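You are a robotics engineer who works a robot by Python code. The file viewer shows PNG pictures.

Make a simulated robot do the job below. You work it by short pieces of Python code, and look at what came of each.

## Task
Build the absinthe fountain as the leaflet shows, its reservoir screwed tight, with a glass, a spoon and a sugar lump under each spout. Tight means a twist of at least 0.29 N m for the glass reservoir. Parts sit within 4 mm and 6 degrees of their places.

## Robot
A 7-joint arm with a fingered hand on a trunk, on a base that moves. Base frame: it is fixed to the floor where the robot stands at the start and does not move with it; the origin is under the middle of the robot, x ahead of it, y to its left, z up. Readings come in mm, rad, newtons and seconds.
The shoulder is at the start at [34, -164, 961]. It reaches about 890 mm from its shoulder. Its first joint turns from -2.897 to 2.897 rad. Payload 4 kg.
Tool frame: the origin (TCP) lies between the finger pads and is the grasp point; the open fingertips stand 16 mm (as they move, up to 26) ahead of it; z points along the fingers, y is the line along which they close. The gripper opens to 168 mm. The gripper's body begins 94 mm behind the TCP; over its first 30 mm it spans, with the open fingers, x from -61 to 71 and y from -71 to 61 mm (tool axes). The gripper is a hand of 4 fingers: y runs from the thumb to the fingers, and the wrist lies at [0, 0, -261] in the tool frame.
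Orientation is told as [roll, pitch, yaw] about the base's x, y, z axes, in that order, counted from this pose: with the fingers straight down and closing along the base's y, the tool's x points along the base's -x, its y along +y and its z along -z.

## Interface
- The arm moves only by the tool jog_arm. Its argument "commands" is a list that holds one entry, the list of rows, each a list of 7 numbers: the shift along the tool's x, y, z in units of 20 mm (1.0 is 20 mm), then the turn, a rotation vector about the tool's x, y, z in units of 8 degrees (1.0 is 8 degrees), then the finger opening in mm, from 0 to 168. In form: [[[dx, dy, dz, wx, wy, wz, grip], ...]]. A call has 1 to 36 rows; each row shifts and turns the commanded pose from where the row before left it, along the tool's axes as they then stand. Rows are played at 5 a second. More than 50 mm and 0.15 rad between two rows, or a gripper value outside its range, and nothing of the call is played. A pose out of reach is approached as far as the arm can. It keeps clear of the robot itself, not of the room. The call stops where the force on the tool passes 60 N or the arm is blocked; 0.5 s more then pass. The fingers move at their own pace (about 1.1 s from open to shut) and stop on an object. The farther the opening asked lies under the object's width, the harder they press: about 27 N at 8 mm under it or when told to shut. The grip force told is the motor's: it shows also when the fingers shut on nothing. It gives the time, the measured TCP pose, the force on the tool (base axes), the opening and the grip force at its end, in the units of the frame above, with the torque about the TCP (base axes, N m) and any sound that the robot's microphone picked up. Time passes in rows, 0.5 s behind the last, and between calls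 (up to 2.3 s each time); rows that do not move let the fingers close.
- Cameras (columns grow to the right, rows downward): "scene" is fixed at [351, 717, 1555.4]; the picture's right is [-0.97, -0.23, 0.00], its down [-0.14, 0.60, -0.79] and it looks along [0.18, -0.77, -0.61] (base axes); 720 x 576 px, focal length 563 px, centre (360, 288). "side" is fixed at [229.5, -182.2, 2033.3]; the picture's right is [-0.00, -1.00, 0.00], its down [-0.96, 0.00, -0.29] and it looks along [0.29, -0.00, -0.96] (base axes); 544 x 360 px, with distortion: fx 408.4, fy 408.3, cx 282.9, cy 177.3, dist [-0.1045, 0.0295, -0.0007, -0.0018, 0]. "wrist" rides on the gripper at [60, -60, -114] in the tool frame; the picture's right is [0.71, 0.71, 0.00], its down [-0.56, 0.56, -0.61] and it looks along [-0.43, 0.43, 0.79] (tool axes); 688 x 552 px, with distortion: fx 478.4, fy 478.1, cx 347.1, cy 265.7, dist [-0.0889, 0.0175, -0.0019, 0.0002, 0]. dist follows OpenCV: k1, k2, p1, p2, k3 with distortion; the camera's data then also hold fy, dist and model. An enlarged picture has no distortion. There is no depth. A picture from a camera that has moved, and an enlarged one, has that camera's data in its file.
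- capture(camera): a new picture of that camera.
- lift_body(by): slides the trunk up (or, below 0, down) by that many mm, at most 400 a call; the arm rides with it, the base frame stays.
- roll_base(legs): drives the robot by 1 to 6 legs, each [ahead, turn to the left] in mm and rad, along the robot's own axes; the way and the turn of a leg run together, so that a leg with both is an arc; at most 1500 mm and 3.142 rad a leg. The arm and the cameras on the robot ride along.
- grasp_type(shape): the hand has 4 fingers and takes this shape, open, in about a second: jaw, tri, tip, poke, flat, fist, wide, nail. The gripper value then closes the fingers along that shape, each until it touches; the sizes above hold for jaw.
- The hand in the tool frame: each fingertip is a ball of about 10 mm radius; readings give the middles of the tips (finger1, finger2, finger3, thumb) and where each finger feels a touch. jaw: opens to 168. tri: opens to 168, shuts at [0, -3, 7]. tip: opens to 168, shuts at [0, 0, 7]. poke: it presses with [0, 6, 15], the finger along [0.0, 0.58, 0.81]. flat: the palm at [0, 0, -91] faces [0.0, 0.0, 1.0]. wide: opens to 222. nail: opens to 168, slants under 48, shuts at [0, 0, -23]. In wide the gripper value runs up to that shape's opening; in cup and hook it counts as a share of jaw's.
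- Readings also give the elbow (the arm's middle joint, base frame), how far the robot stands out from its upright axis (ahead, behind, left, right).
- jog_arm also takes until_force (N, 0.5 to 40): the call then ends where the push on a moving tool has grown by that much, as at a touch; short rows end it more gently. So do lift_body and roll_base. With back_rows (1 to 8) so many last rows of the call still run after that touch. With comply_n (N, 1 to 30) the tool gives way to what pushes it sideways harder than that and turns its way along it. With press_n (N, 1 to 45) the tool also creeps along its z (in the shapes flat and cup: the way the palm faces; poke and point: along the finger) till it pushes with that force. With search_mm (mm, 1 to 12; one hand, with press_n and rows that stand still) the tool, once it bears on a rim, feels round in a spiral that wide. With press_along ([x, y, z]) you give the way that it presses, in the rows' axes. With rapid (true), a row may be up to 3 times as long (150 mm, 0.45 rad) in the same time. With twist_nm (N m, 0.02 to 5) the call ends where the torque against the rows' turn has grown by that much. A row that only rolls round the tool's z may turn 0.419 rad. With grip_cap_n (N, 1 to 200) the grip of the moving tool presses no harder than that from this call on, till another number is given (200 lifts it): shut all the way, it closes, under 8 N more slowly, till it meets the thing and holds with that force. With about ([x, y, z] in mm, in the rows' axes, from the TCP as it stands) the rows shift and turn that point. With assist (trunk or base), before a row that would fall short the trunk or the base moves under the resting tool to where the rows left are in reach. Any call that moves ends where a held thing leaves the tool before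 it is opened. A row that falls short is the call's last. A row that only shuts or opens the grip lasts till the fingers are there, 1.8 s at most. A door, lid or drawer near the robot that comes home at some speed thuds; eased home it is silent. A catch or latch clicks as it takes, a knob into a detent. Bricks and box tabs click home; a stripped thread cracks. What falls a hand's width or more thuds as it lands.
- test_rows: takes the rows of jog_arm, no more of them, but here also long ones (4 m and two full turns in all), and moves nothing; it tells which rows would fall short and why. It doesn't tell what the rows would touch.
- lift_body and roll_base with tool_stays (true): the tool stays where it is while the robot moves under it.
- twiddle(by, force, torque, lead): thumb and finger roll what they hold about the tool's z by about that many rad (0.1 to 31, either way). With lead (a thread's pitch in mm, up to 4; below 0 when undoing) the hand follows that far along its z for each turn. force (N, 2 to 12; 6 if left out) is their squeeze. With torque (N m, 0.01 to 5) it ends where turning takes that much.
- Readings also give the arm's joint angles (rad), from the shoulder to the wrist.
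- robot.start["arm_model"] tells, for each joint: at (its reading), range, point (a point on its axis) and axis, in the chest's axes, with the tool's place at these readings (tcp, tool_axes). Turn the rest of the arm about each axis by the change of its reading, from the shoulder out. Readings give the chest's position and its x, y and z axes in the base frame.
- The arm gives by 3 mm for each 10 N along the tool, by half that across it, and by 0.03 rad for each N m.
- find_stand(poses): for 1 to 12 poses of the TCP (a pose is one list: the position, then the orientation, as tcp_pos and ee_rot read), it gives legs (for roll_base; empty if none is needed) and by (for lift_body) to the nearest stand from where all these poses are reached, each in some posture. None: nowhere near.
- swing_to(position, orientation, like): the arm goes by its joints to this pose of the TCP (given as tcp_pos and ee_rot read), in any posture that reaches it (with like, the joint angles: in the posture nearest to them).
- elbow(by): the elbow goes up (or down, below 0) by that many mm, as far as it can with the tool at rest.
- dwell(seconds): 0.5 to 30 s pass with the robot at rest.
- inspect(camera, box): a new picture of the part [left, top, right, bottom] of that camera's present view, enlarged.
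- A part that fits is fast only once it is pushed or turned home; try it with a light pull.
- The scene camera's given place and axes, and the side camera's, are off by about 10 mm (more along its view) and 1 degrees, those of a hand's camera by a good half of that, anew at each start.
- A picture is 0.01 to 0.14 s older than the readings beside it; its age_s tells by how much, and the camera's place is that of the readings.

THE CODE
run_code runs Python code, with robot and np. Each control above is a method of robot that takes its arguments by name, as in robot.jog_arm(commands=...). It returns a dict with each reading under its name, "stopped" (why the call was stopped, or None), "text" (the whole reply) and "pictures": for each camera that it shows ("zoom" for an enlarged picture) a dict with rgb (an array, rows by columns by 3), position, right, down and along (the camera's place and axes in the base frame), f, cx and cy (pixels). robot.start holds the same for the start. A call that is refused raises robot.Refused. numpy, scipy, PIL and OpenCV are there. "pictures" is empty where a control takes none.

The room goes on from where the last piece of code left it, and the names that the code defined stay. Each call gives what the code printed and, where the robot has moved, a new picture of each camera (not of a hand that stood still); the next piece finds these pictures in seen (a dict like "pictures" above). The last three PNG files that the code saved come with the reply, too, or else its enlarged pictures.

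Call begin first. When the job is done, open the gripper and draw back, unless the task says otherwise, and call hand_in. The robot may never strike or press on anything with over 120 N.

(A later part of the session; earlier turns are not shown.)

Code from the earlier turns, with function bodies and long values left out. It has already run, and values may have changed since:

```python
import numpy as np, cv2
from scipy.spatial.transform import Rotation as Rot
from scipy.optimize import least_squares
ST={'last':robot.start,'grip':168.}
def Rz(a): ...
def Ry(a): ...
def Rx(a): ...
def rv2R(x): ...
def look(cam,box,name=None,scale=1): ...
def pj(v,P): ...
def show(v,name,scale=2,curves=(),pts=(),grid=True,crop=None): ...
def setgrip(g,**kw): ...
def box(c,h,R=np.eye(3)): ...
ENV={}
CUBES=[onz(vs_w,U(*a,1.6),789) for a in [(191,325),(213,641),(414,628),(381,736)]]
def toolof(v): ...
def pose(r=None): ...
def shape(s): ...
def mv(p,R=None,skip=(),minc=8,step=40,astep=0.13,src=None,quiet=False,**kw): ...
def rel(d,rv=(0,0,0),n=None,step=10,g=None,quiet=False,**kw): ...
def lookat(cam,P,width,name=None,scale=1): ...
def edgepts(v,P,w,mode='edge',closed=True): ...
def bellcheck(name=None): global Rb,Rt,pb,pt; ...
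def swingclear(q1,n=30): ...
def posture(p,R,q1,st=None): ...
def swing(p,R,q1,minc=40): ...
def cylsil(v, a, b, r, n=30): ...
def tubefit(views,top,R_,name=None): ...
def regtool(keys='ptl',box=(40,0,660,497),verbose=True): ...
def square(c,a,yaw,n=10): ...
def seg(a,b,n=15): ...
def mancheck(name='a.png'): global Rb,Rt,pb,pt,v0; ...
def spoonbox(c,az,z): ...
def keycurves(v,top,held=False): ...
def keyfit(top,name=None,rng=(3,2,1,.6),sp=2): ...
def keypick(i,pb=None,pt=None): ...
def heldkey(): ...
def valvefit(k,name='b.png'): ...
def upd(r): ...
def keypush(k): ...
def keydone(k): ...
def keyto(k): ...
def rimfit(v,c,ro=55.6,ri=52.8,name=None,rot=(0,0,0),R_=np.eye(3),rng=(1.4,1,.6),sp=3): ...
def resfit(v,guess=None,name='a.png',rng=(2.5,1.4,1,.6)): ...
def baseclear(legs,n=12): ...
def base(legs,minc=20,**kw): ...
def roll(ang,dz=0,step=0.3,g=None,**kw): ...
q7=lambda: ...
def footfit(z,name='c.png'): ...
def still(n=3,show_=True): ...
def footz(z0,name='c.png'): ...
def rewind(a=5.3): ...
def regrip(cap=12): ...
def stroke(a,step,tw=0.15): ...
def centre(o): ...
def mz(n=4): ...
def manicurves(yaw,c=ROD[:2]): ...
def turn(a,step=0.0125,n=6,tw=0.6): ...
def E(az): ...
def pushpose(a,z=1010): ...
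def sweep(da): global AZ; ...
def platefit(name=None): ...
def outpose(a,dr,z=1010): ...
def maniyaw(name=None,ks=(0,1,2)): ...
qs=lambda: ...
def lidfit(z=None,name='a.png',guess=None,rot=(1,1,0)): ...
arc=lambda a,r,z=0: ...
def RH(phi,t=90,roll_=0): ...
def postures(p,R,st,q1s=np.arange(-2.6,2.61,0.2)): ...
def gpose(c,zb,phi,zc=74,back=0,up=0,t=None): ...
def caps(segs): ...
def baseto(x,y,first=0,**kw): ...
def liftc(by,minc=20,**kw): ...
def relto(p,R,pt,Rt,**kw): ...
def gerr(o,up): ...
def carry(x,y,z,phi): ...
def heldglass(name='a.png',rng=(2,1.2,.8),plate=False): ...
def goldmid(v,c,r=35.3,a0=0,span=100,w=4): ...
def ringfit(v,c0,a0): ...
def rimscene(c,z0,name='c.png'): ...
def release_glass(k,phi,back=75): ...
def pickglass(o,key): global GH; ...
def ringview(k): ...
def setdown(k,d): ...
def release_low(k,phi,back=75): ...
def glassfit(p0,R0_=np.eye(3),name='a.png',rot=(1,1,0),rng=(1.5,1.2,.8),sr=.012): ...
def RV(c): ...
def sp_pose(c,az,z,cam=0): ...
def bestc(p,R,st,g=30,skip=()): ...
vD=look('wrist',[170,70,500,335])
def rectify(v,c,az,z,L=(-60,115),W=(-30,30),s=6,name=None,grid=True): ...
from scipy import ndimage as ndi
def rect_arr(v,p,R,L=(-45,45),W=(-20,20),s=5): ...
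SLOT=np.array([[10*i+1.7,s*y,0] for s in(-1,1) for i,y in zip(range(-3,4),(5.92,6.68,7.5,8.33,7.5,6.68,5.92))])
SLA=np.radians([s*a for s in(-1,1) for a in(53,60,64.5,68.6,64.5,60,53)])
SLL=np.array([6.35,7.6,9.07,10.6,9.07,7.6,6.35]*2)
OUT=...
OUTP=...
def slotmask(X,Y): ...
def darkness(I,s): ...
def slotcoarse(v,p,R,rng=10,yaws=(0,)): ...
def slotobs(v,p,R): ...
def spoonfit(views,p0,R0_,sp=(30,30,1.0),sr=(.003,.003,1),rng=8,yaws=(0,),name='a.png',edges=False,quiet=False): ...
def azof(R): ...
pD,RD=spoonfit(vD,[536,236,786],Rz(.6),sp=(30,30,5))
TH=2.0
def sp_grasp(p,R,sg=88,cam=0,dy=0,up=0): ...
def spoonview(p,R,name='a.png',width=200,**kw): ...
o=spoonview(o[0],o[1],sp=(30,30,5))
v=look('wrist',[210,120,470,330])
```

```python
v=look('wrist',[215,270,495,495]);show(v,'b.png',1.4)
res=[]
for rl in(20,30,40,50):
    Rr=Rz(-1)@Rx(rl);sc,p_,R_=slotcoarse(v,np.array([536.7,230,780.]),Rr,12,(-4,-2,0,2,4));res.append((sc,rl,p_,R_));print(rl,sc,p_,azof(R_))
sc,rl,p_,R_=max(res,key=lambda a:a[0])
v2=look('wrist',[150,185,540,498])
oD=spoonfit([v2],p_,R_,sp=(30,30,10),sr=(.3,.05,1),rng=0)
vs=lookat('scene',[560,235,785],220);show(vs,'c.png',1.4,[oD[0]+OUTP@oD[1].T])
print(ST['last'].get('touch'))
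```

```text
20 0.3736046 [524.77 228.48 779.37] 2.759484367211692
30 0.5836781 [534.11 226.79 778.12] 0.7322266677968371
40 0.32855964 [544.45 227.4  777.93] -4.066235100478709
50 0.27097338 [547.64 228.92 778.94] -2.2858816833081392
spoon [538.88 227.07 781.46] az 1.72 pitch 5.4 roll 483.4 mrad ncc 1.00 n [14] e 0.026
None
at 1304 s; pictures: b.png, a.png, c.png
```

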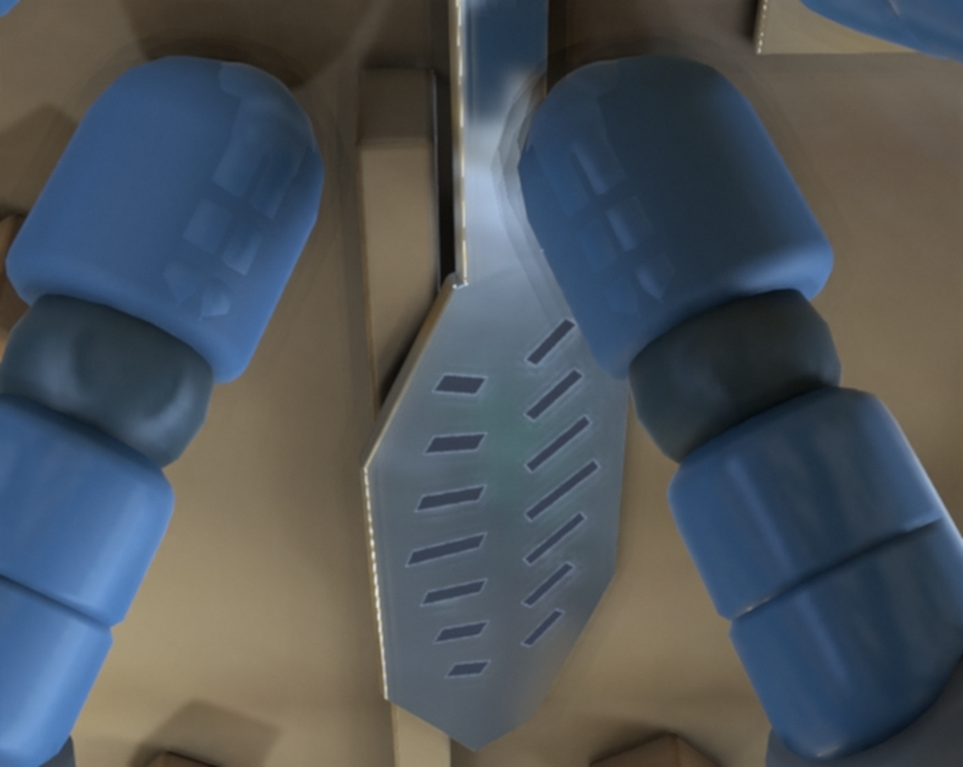

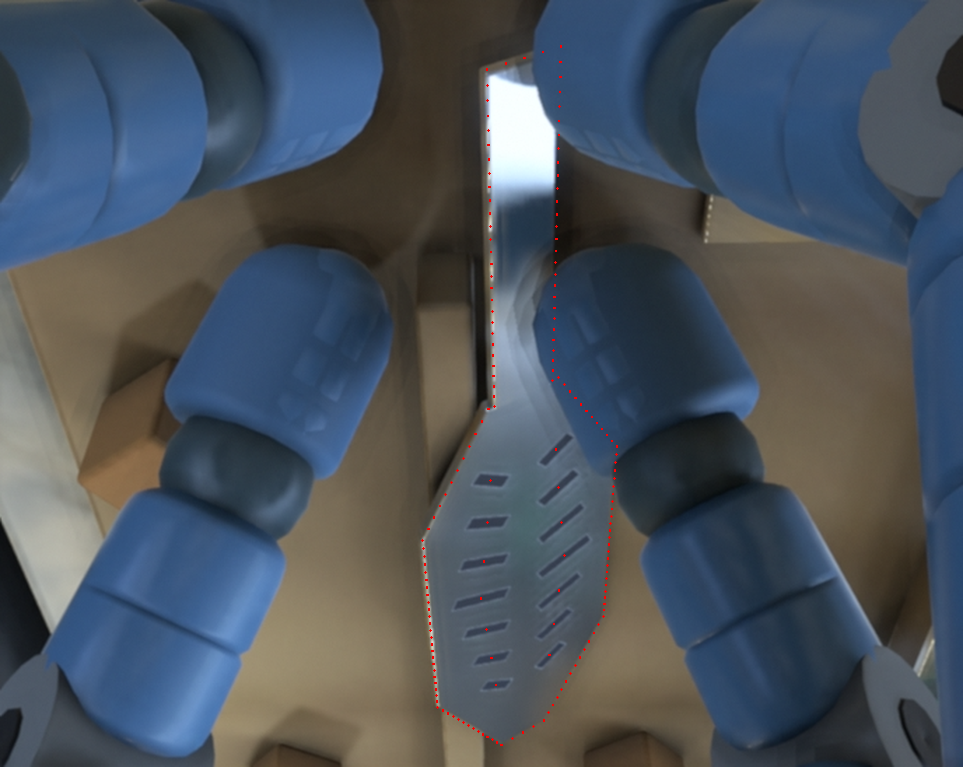

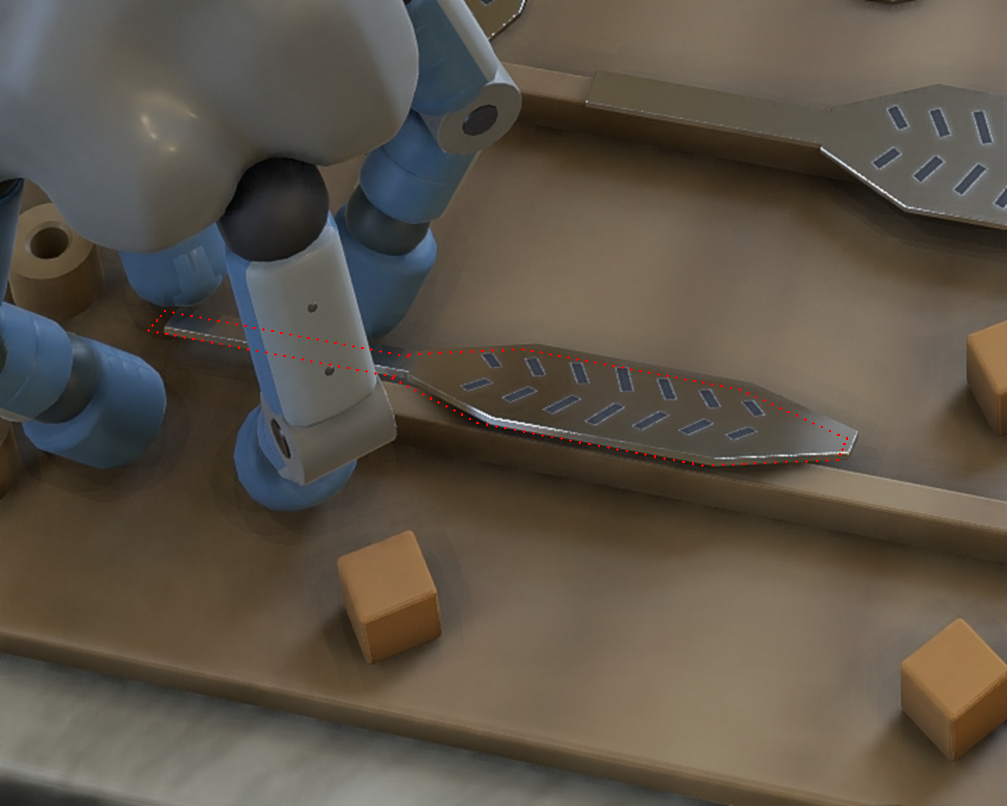

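```python
rel([0,1.5,0],n=1,quiet=True)
rel([0,0,60],step=6,quiet=True);setgrip(120)
mv([590,215,900],RV(.6),quiet=True);still(2)
v=look('wrist',[150,30,600,391]);vR=v;show(v,'a.png',1.4)
oD=spoonfit([v],oD[0],oD[1],sp=(30,30,1.5),sr=(.3,.02,1),rng=6,name=None)
oC=spoonfit([v],[464.7,148.5,785.2],Rz(1),sp=(30,30,1),rng=6,name=None)
rectify(v,[536,236],0.6,783.2,L=(-130,120),W=(-30,20),s=4.5,name='b.png')
rectify(v,oC[0],azof(oC[1]),783.2,L=(-70,150),W=(-25,25),s=5,name='c.png');
```

```text
t 1309.3 p [591.04 215.51 899.4 ] z [-0.  0. -1.] F [0.46, -0.13, -0.24] M [0.01, -0.02, 0.0] w 120.1 gf 0.2 q [-2.05  1.84  0.74  1.27 -0.    1.13  2.56] 
spoon [536.38 222.48 780.53] az 0.83 pitch 3.8 roll 413.2 mrad ncc 0.88 n [14] e 0.033
spoon [462.6  146.13 784.96] az 1.27 pitch 2.5 roll 2.8 mrad ncc 0.89 n [14] e 0.042
at 1309 s; pictures: scene, wrist, side, a.png, b.png, c.png
```

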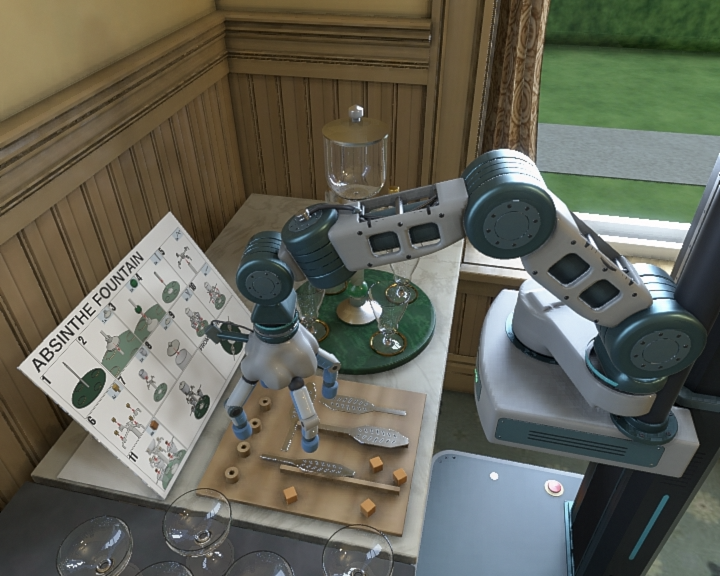

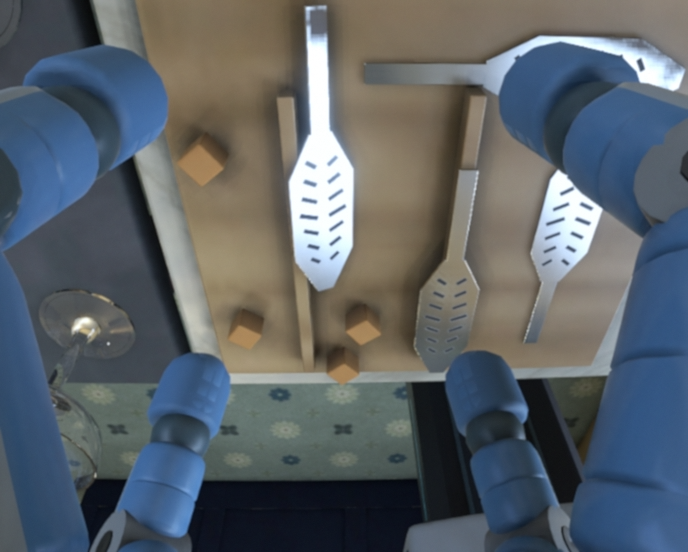

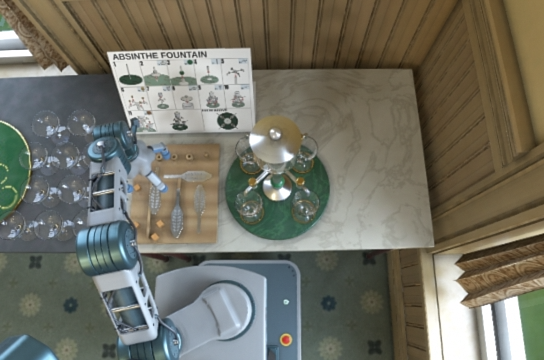

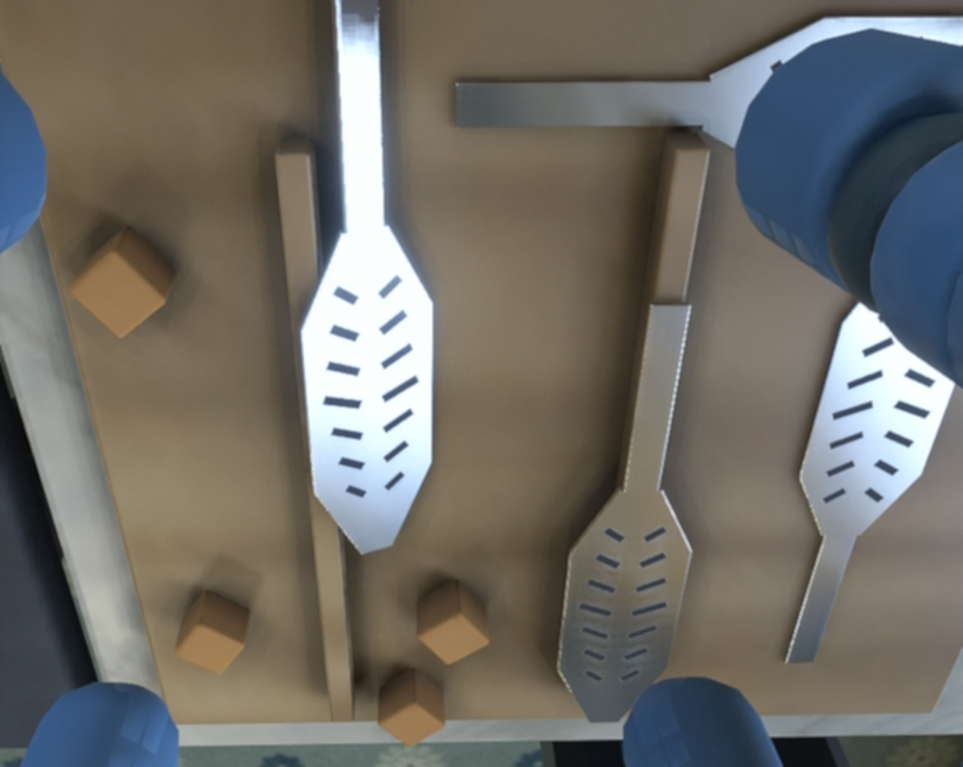

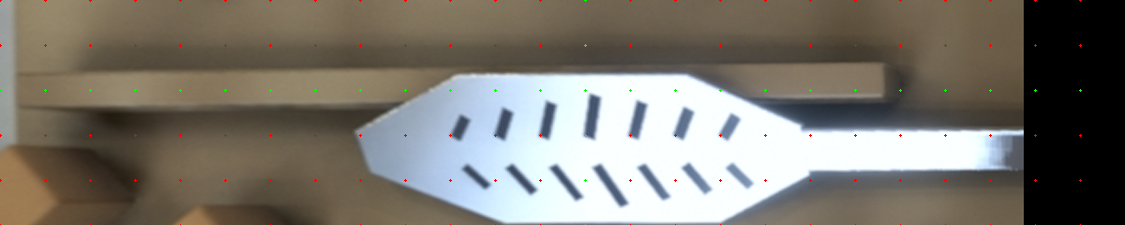

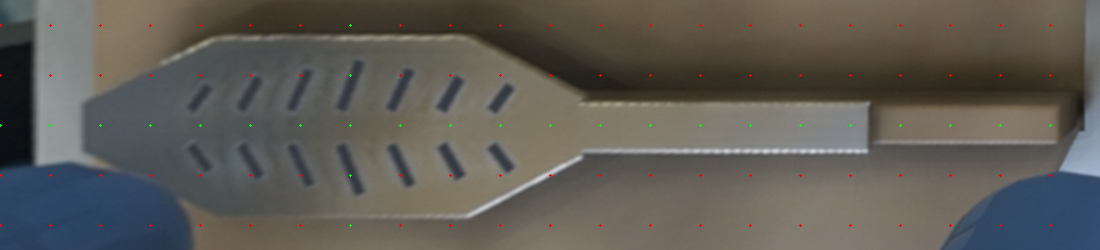

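```python
ENV['spD']=box(np.array([562,222.5,779.]),[80,18,9],Rz(.8))
pC,RC=oC
setgrip(42)
mv(*sp_grasp(pC,RC,up=60),quiet=True)
mv(*sp_grasp(pC,RC,up=25),step=20);still(2)
o=spoonview(pC,RC,sp=(30,30,5));print(sp_grasp(o[0],o[1],up=25)[0]-o[2],Rot.from_matrix(sp_grasp(o[0],o[1])[1]@o[3].T).as_rotvec()*1000,ST['last']['fingertips'])
```

```text
t 1313.4 p [551.02 147.46 814.8 ] z [ 0.01  0.   -1.  ] F [0.4, 0.2, 0.2] M [0.06, 0.05, -0.01] w 41.7 gf 0.1 q [-2.16  2.07  0.76  1.56 -0.    0.81  2.43] 
   clr [(16.9, 'spC', 'f3t', 1.0), (19.4, 'rail2', 'tht', 1.0)]
t 1313.9 p [551.12 147.76 814.3 ] z [ 0.01  0.   -1.  ] F [0.16, 0.14, -0.09] M [-0.01, -0.01, -0.02] w 41.7 gf 0.1 q [-2.16  2.07  0.76  1.56 -0.    0.81  2.43] 
spoon [463.04 147.06 785.26] az 1.21 pitch 0.8 roll 2.8 mrad ncc 0.94 n [14] e 0.028
[3.17 1.95 1.36] [-1.92  4.52 -5.07] [[29.9, -0.4, 5.8], [0.5, 30.2, 6.9], [-30.5, 0.5, 7.0], [0.0, -29.6, 6.9]]
at 1314 s; pictures: scene, wrist, side, a.png
```

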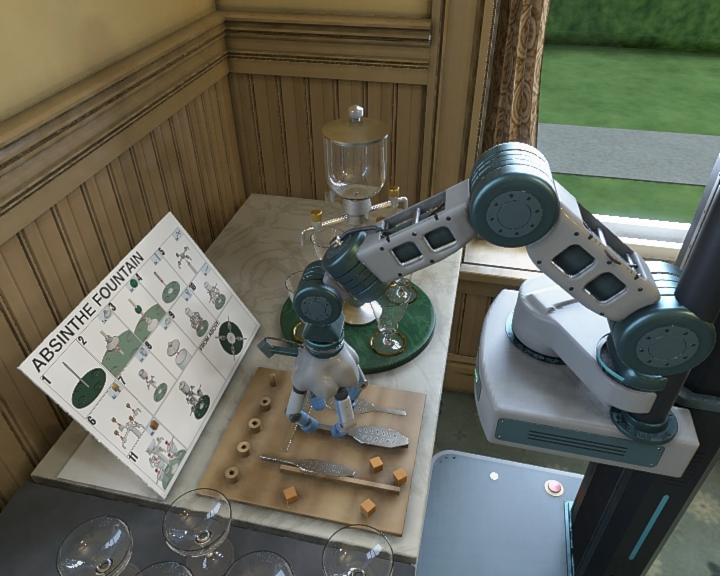

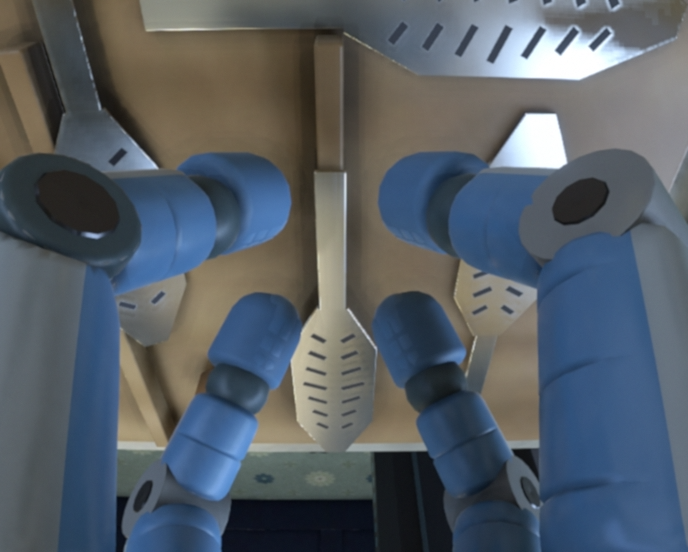

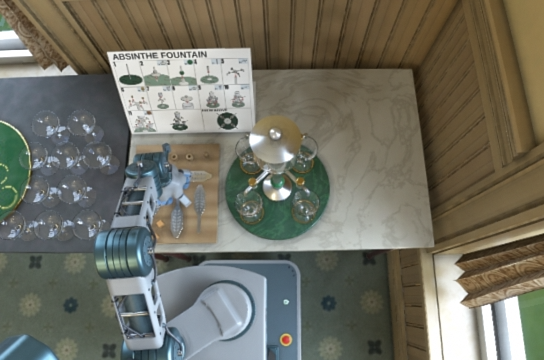

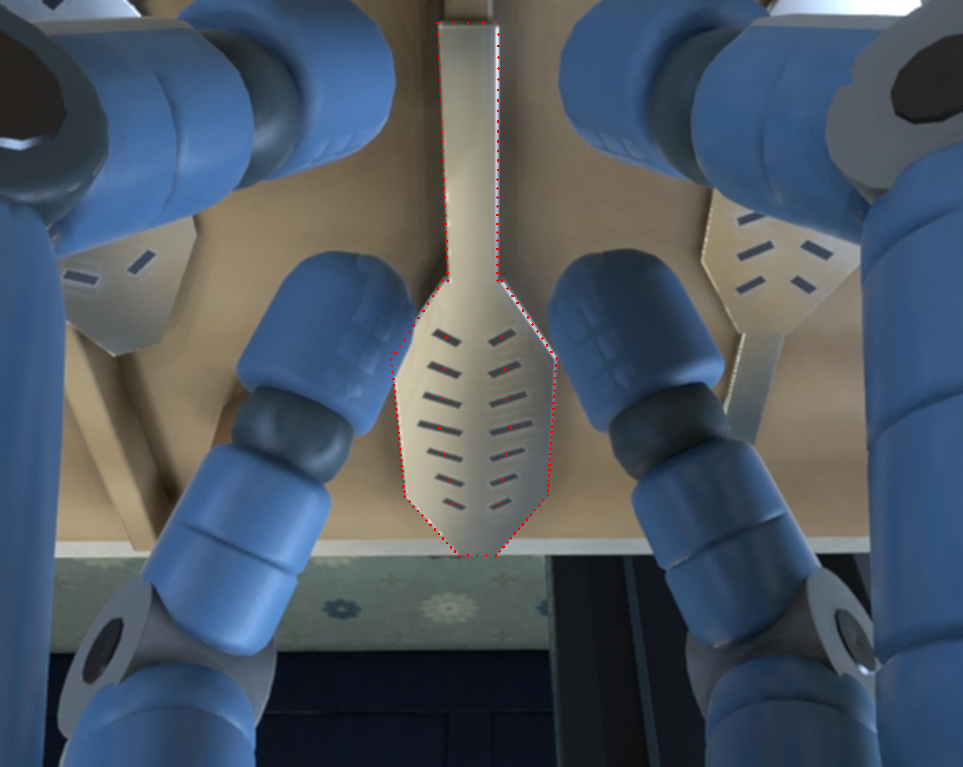

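```python
SG=85.5
def sp_err(o,up=0,cam=0,sg=None):
    p,R=sp_grasp(o[0],o[1],sg=sg or SG,up=up,cam=cam);return p-o[2],Rot.from_matrix(R@o[3].T).as_rotvec()
d,rv=sp_err(o,up=8);rel(d,rv*[0,0,1],step=5,quiet=True,until_force=2.5);still(2,False)
o=spoonview(o[0],o[1],sp=(30,30,5),name=None);d,rv=sp_err(o);print(d,rv*1000)
rel(d,step=2,quiet=True,until_force=2.5);still(2)
o=spoonview(o[0],o[1],sp=(30,30,5));d,rv=sp_err(o);print(d,rv*1000)
```

```text
spoon [463.1  147.55 785.33] az 1.25 pitch 1.7 roll 2.9 mrad ncc 0.90 n [14] e 0.024
[ 0.73  0.17 -8.23] [-3.09  6.22 -5.29]
t 1317.6 p [551.62 149.66 792.2 ] z [ 0.01  0.   -1.  ] F [-0.55, 0.45, -0.06] M [-0.02, 0.01, -0.02] w 41.7 gf 0.1 q [-2.15  2.05  0.81  1.56 -0.    0.76  2.43] 
spoon [465.05 146.7  786.15] az 1.29 pitch 2.9 roll 2.2 mrad ncc 0.94 n [14] e 0.024
[ 0.21 -0.1  -0.33] [-1.21  5.99 -4.58]
at 1318 s; pictures: scene, wrist, side, a.png
```

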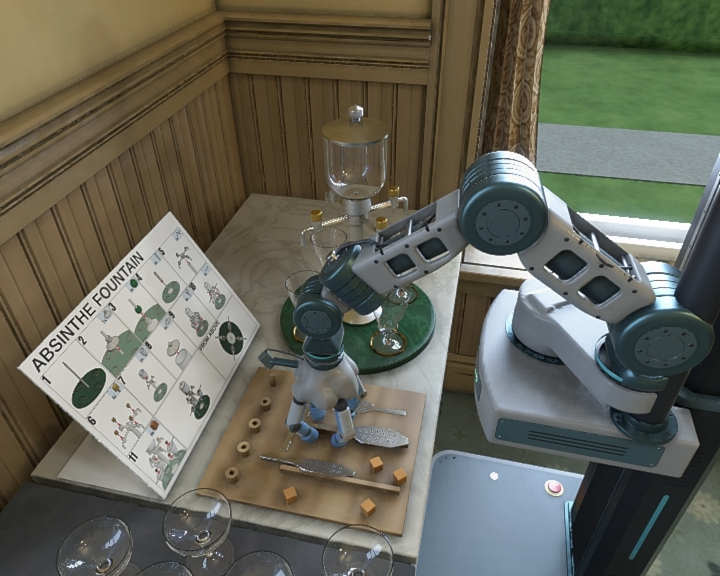

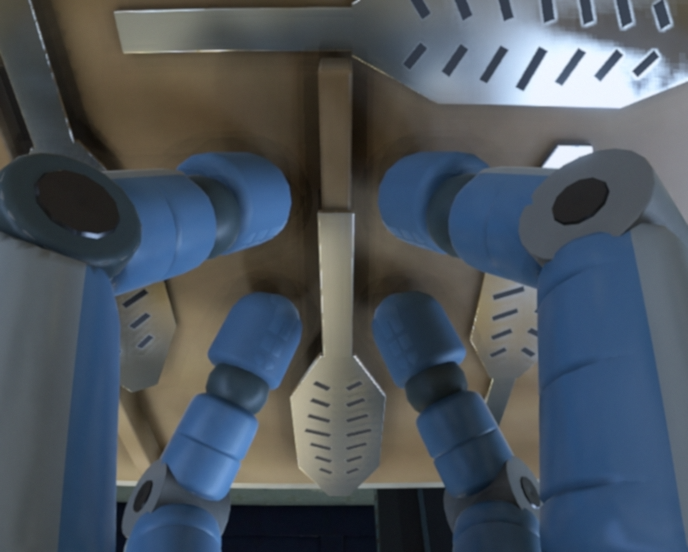

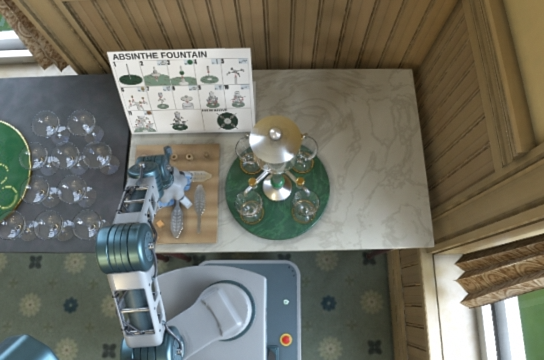

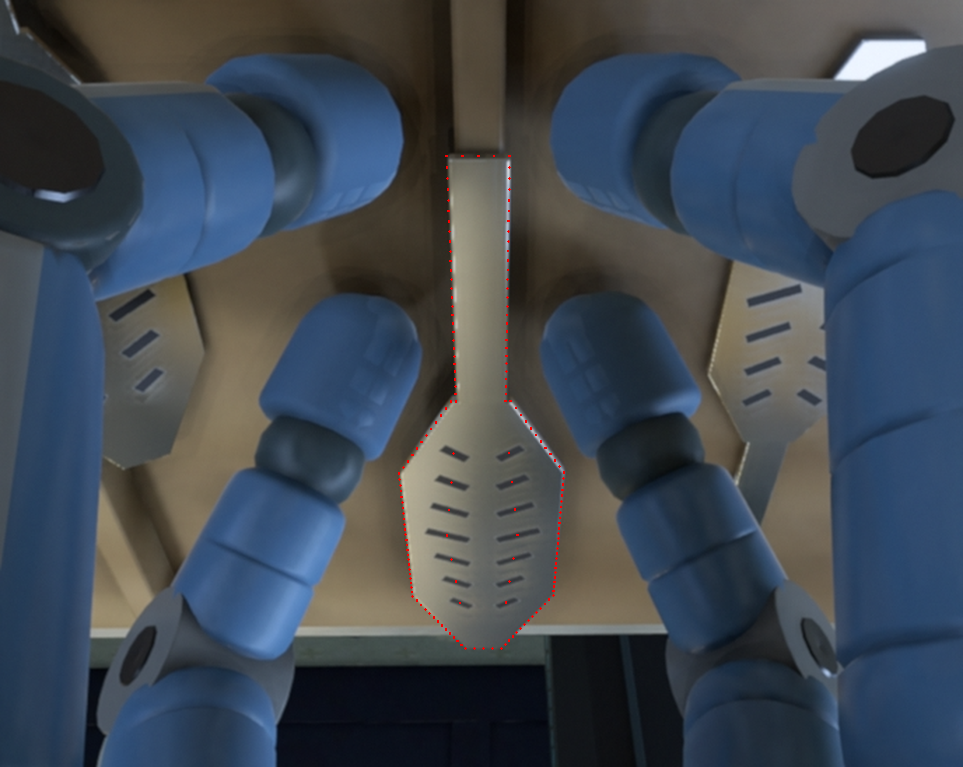

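```python
setgrip(0,grip_cap_n=5);still(8);print(ST['last']['fingertips'])
o=spoonview(o[0],o[1],sp=(30,30,5),sr=(.1,.02,1));d,rv=sp_err(o);print(d,rv*1000)
```

```text
t 1320.9 p [551.62 149.76 792.6 ] z [ 0.01  0.   -1.  ] F [-0.14, 0.11, 1.56] M [0.01, -0.04, -0.02] w 14.8 gf 5.2 q [-2.15  2.05  0.81  1.56 -0.    0.76  2.43] 
    touch : [[12.9, -5.3, 9.4], [-5.5, 12.5, 8.0], [-12.0, 5.3, 7.8], [5.6, -11.9, 9.2]]
[[18.2, 0.0, 5.8], [0.2, 17.5, 6.9], [-16.4, -0.1, 6.4], [0.1, -16.1, 6.9]]
spoon [465.37 147.9  786.13] az 0.41 pitch 2.7 roll 0.6 mrad ncc 0.91 n [14] e 0.028
[ 0.54 -0.28 -0.85] [ -1.17   6.07 -20.23]
at 1321 s; pictures: scene, wrist, side, a.png
```

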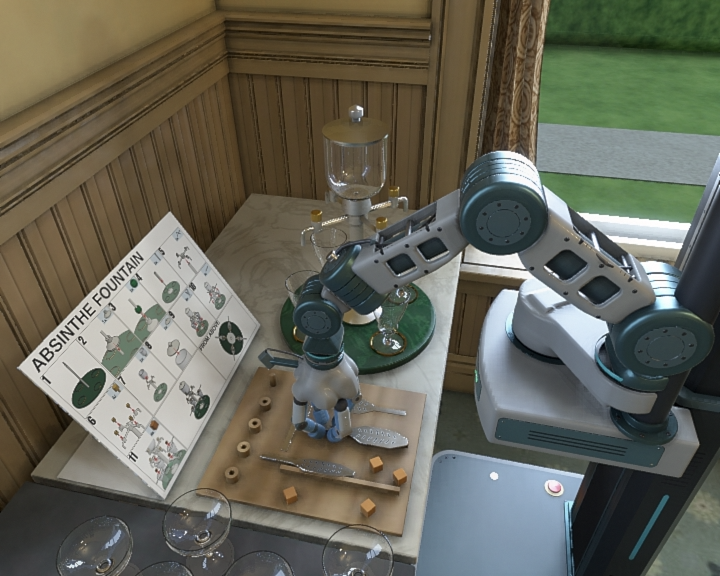

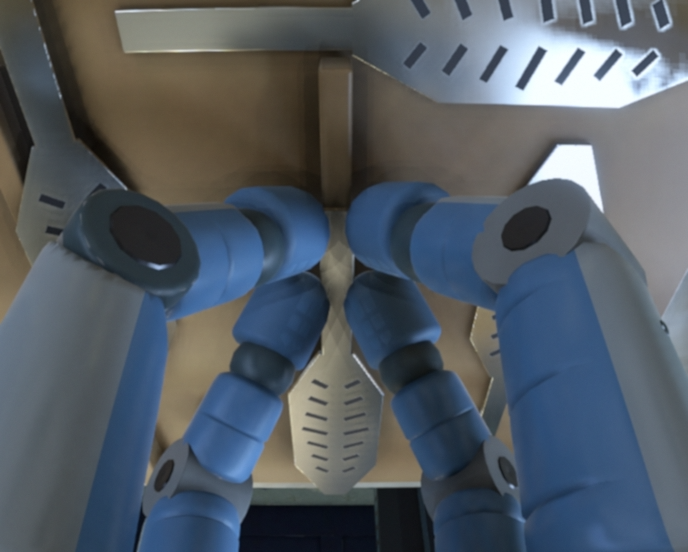

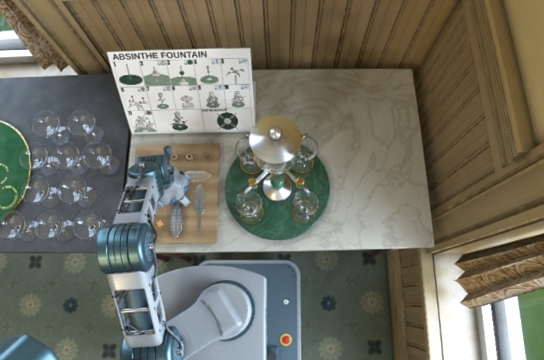

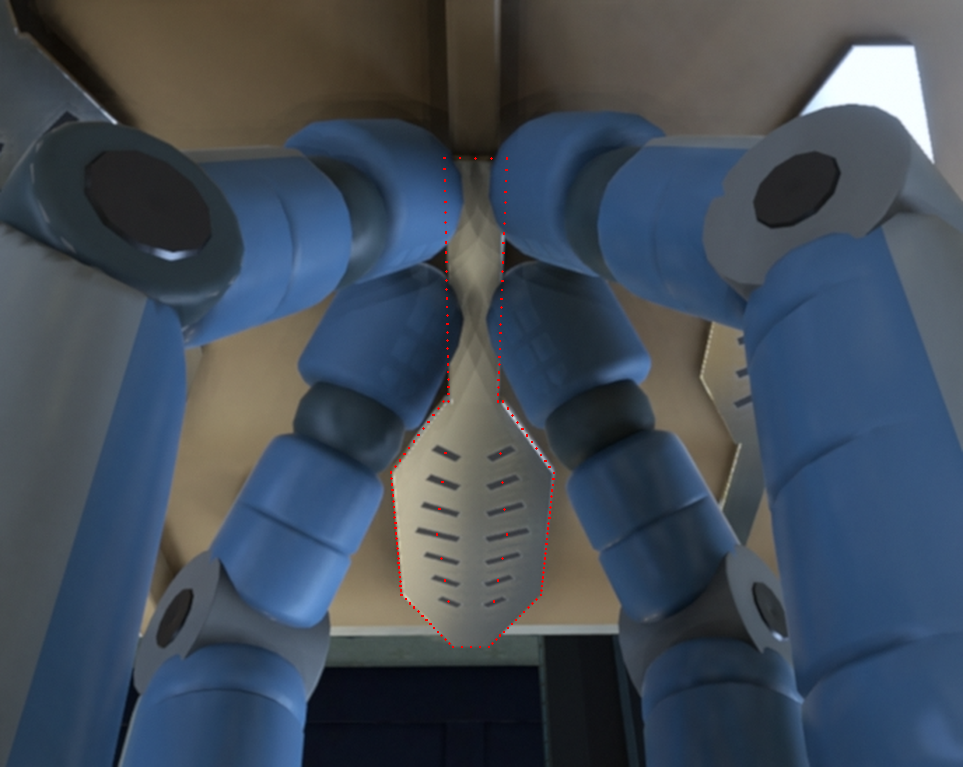

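```python
SH=[o[3].T@(o[0]-o[2]),o[3].T@o[1]]
TIPE=[seg([-50,6,0],[-27,17,0],10),seg([-50,-6,0],[-27,-17,0],10),seg([-23,18,0],[23,18,0],14),seg([-23,-18,0],[23,-18,0],14)]
def heldspoon(name='a.png',rng=5,sr=(.1,.05,.1),sp=(2,2,2),quiet=False):
    pt,Rt=pose();v=lookat('wrist',pt+Rt@(SH[0]+SH[1][:,0]*25),190);pt,Rt=toolof(v)
    p0,R0_=pt+Rt@SH[0],Rt@SH[1]
    # handle end stays in the fingers: pivot about the grip point
    g0=p0+R0_[:,0]*SG;best_=None
    for pit in (0,-1.5,1.5,-3,-5,-8):
        Rr=R0_@Ry(pit);sc,p_,R_=slotcoarse(v,g0-Rr[:,0]*SG,Rr,2,(-1.5,0,1.5))
        if best_ is None or sc>best_[0]: best_=(sc,p_,R_)
    p,R=best_[1:];x=np.zeros(6);pb,Rb=p,R;T=lambda x,P:pb+x[:3]+P@(rv2R(x[3:]/100)@Rb).T
    for it in range(3):
        ob=slotobs(v,pb+x[:3],rv2R(x[3:]/100)@Rb);k=v['pic']['f']/np.linalg.norm(pb-v['p']);idx=[i for i,_ in ob];uu=np.array([u for _,u in ob])
        f=lambda x:np.r_[((pj(v,T(x,SLOT[idx]))-uu)/k).ravel()/0.04,(T(x,np.array([[SG,0,0.]]))[0]-g0)/np.array(sp),x[3:]/20]
        o_=least_squares(f,x,loss='cauchy',f_scale=3);x=o_.x
    p,R=pb+x[:3],rv2R(x[3:]/100)@Rb;SH[0]=Rt.T@(p-pt);SH[1]=Rt.T@R
    if name: show(v,name,1.4,[T(x,OUTP),T(x,SLOT)])
    if not quiet: print('held spoon',p,'az %.2f pitch %.1f roll %.1f'%(azof(R),R[2,0]*1000,R[2,1]*1000),'ncc %.2f n %d e %.3f'%(best_[0],len(ob),np.median(abs(o_.fun[:-6]))*.04),'grip pt in tool',Rt.T@(p+R[:,0]*SG-pt),'tcp',pt)
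    return p,R,pt,Rt,v
h=heldspoon(None)
rel([0,0,5],step=1,quiet=True);still(3);print(ST['last']['fingertips'])
h=heldspoon()
```

```text
held spoon [465.42 147.92 786.15] az 0.39 pitch 2.8 roll 0.7 ncc 0.92 n 14 e 0.032 grip pt in tool [ 0.61 -0.16  6.59] tcp [550.33 148.8  792.97]
t 1323.1 p [550.42 148.66 796.3 ] z [ 0.01  0.   -1.  ] F [-0.09, -0.17, 0.59] M [0.0, 0.0, 0.01] w 13.8 gf 4.5 q [-2.14  2.05  0.8   1.56 -0.    0.77  2.43] 
    touch : [[10.7, -3.1, 10.5], [-4.6, 8.6, 10.9], [-9.0, 3.2, 11.3], None]
[[12.9, 0.0, 4.5], [0.5, 12.5, 5.2], [-12.3, 0.0, 5.3], [0.7, -11.4, 4.4]]
held spoon [465.07 148.55 785.1 ] az 0.58 pitch 6.2 roll 13.7 ncc 0.51 n 14 e 0.040 grip pt in tool [ 1.3  -0.99 10.55] tcp [548.86 149.57 796.17]
at 1323 s; pictures: scene, wrist, side, a.png
```

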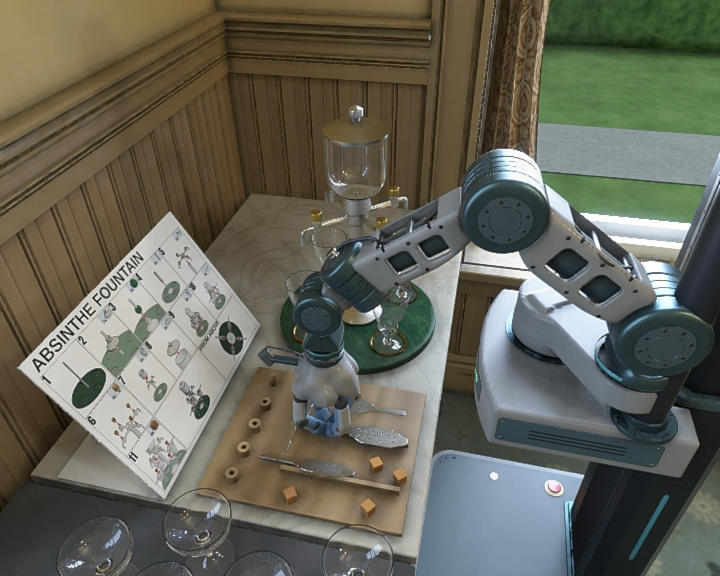

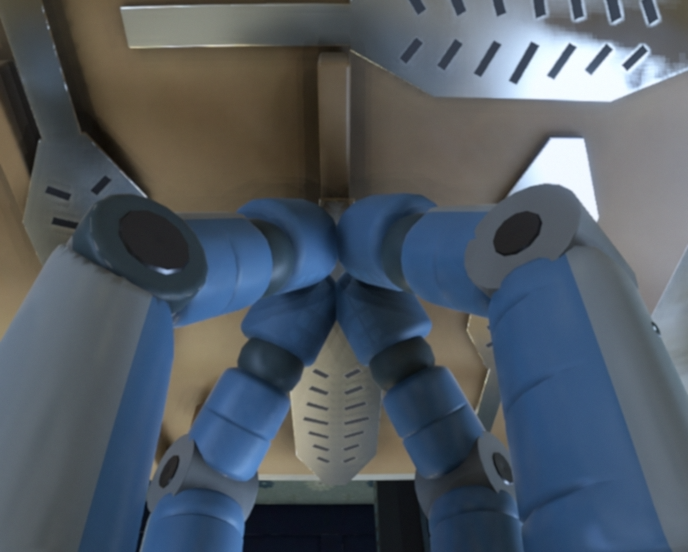

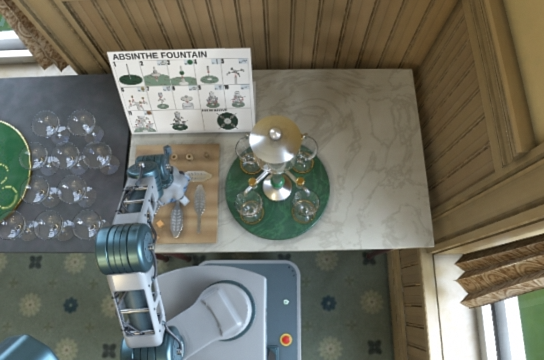

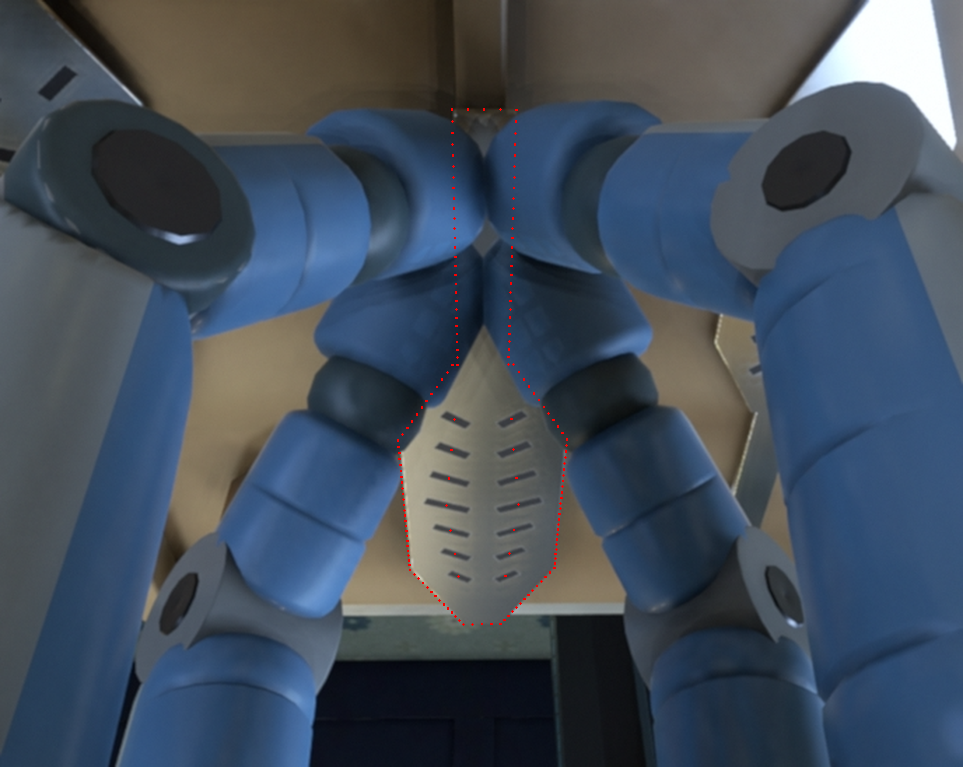

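```python
rel([0,0,50],step=8,quiet=True);still(2);print(ST['last']['fingertips'])
setgrip(0,grip_cap_n=15);still(4);print(ST['last']['fingertips'])
setgrip(0,grip_cap_n=40);still(4);print(ST['last']['fingertips'])
rel([0,0,50],step=20,quiet=True)
shape('tip');print('tip open',ST['last']['fingertips'])
for g in (40,20,10):
    setgrip(g);still(2,False);print(g,ST['last']['grip_width'],ST['last']['fingertips'])
for cap in (3,8,15,30):
    setgrip(0,grip_cap_n=cap);still(6,False);print('cap',cap,ST['last']['grip_width'],ST['last']['grip_force'],ST['last']['fingertips'],ST['last'].get('touch'))
vs=lookat('scene',pose()[0]+[0,0,40],330);show(vs,'c.png',1.3)
```

```text
t 1325.3 p [550.72 149.56 846.5 ] z [ 0.01  0.   -1.  ] F [0.09, 0.22, -0.1] M [0.02, -0.01, 0.01] w 13.7 gf 5.1 q [-2.12  2.03  0.66  1.58 -0.    0.89  2.43] 
    touch : [[10.0, -2.3, 9.3], [-3.9, 10.0, 11.6], [-9.4, 3.4, 10.5], None]
[[12.9, 0.0, 4.5], [0.5, 12.5, 5.2], [-12.3, 0.0, 5.3], [0.7, -11.4, 4.4]]
t 1326.9 p [550.72 149.46 846.4 ] z [ 0.01  0.   -1.  ] F [-0.03, 0.08, -0.45] M [0.0, -0.03, -0.01] w 13.0 gf 15.1 q [-2.12  2.03  0.66  1.58 -0.    0.89  2.43] 
    touch : [[12.0, -5.0, 13.7], [-3.3, 11.8, 13.3], [-9.7, 2.3, 12.5], [2.8, -9.6, 12.0]]
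[[12.8, -0.5, 3.9], [0.5, 12.5, 5.2], [-12.3, 0.0, 5.3], [0.6, -10.5, 5.2]]
t 1328.5 p [550.72 149.46 846.4 ] z [ 0.01  0.   -1.  ] F [0.19, -0.11, -0.44] M [0.0, 0.0, 0.02] w 13.5 gf 27.0 q [-2.12  2.03  0.66  1.58 -0.    0.89  2.43] 
    touch : [[12.3, -5.8, 13.2], [-3.8, 11.1, 13.6], [-10.2, 2.6, 11.7], [4.1, -10.6, 11.8]]
[[12.8, -0.5, 3.9], [0.3, 11.2, 5.1], [-11.0, -0.2, 5.3], [-0.4, -10.7, 3.7]]
  HEARD thud at 1330.5
tip open [[112.6, 0.2, -4.7], [0.9, 89.1, 8.2], [-115.3, 0.3, -5.4], [1.0, -90.4, 8.1]]
40 40.2 [[125.3, -0.5, -13.1], [0.2, 30.2, 6.7], [-124.3, 0.5, -12.4], [-0.2, -29.9, 7.4]]
20 20.9 [[123.8, 0.0, -12.4], [-0.1, 19.0, 6.4], [-124.3, 0.5, -12.4], [0.0, -18.9, 6.0]]
10 9.8 [[124.1, -0.1, -13.5], [0.1, 14.5, 7.1], [-123.1, 0.3, -12.3], [0.2, -14.6, 6.9]]
cap 3 0.0 2.5 [[114.3, -0.4, -3.6], [0.1, 8.5, 7.0], [-112.0, 0.5, -2.8], [0.0, -7.1, 6.9]] None
cap 8 0.0 7.9 [[98.9, 0.1, 5.5], [0.0, 7.1, 7.2], [-97.6, 0.5, 4.9], [-0.7, -6.8, 6.0]] None
cap 15 0.0 14.9 [[97.2, 0.3, 4.9], [0.3, 7.2, 6.1], [-97.4, -0.2, 5.3], [0.7, -6.1, 6.3]] None
cap 30 0.0 26.8 [[97.2, -0.5, 5.2], [0.3, 7.2, 6.1], [-96.9, 0.1, 5.4], [-0.5, -5.4, 5.4]] None
at 1345 s; pictures: scene, wrist, side, c.png
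```

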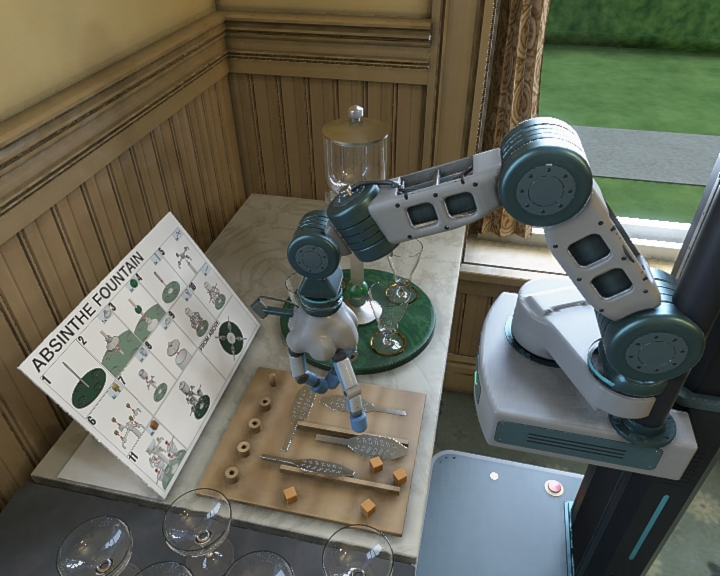

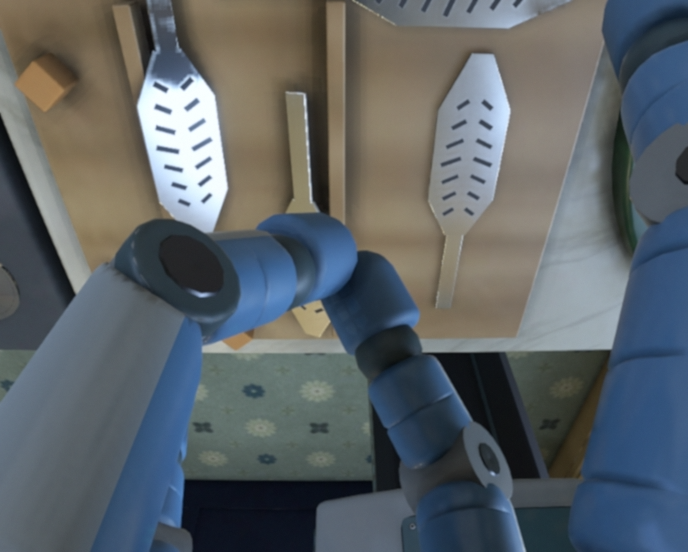

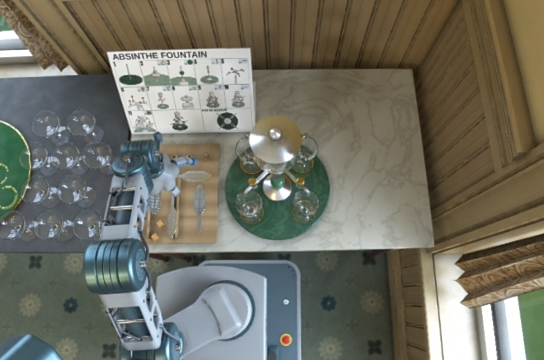

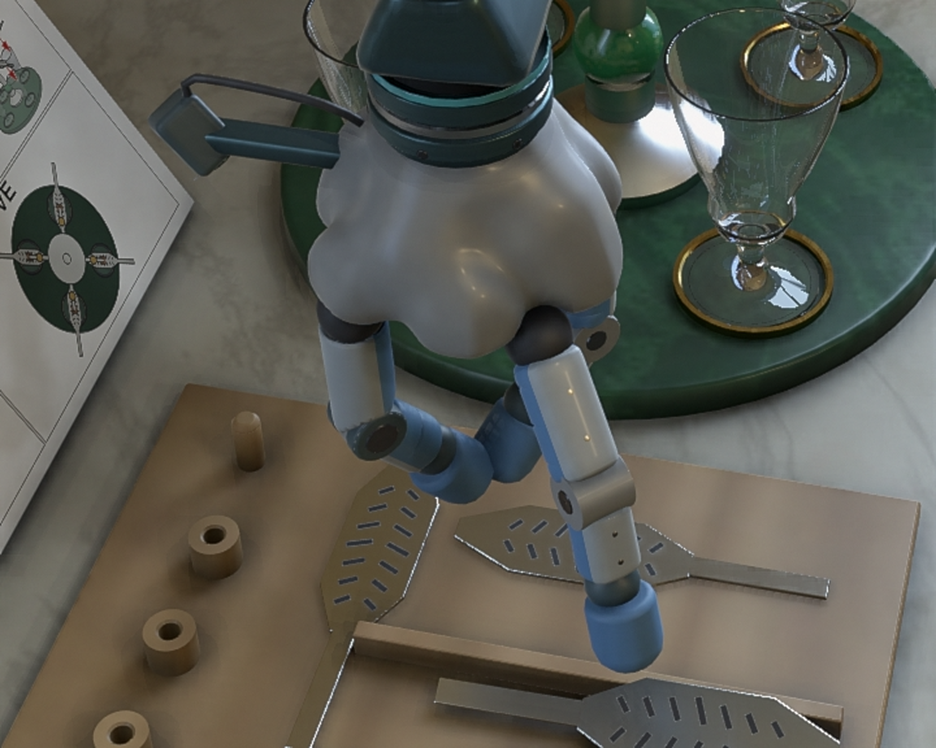

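```python
shape('jaw');setgrip(150)
mv([560,180,900],RV(.6),quiet=True);still(2)
v=look('wrist',[130,10,580,371]);show(v,'a.png',1.5)
vs=lookat('scene',[490,190,780],330);show(vs,'c.png',1.4,pts=[np.array([*c[:2],789.]) for c in CUBES])
print(CUBES)
```

```text
t 1348.6 p [561.08 180.97 901.2 ] z [-0.  0. -1.] F [-0.3, -0.26, 0.25] M [0.01, -0.02, -0.01] w 149.7 gf 0.1 q [-2.04  1.89  0.58  1.51  0.    1.05  2.5 ] 
[array([571.1 , 282.55, 789.  ]), array([451.11, 274.84, 789.  ]), array([455.62, 198.59, 789.  ]), array([414.5 , 211.28, 789.  ])]
at 1349 s; pictures: scene, wrist, side, a.png, c.png
```

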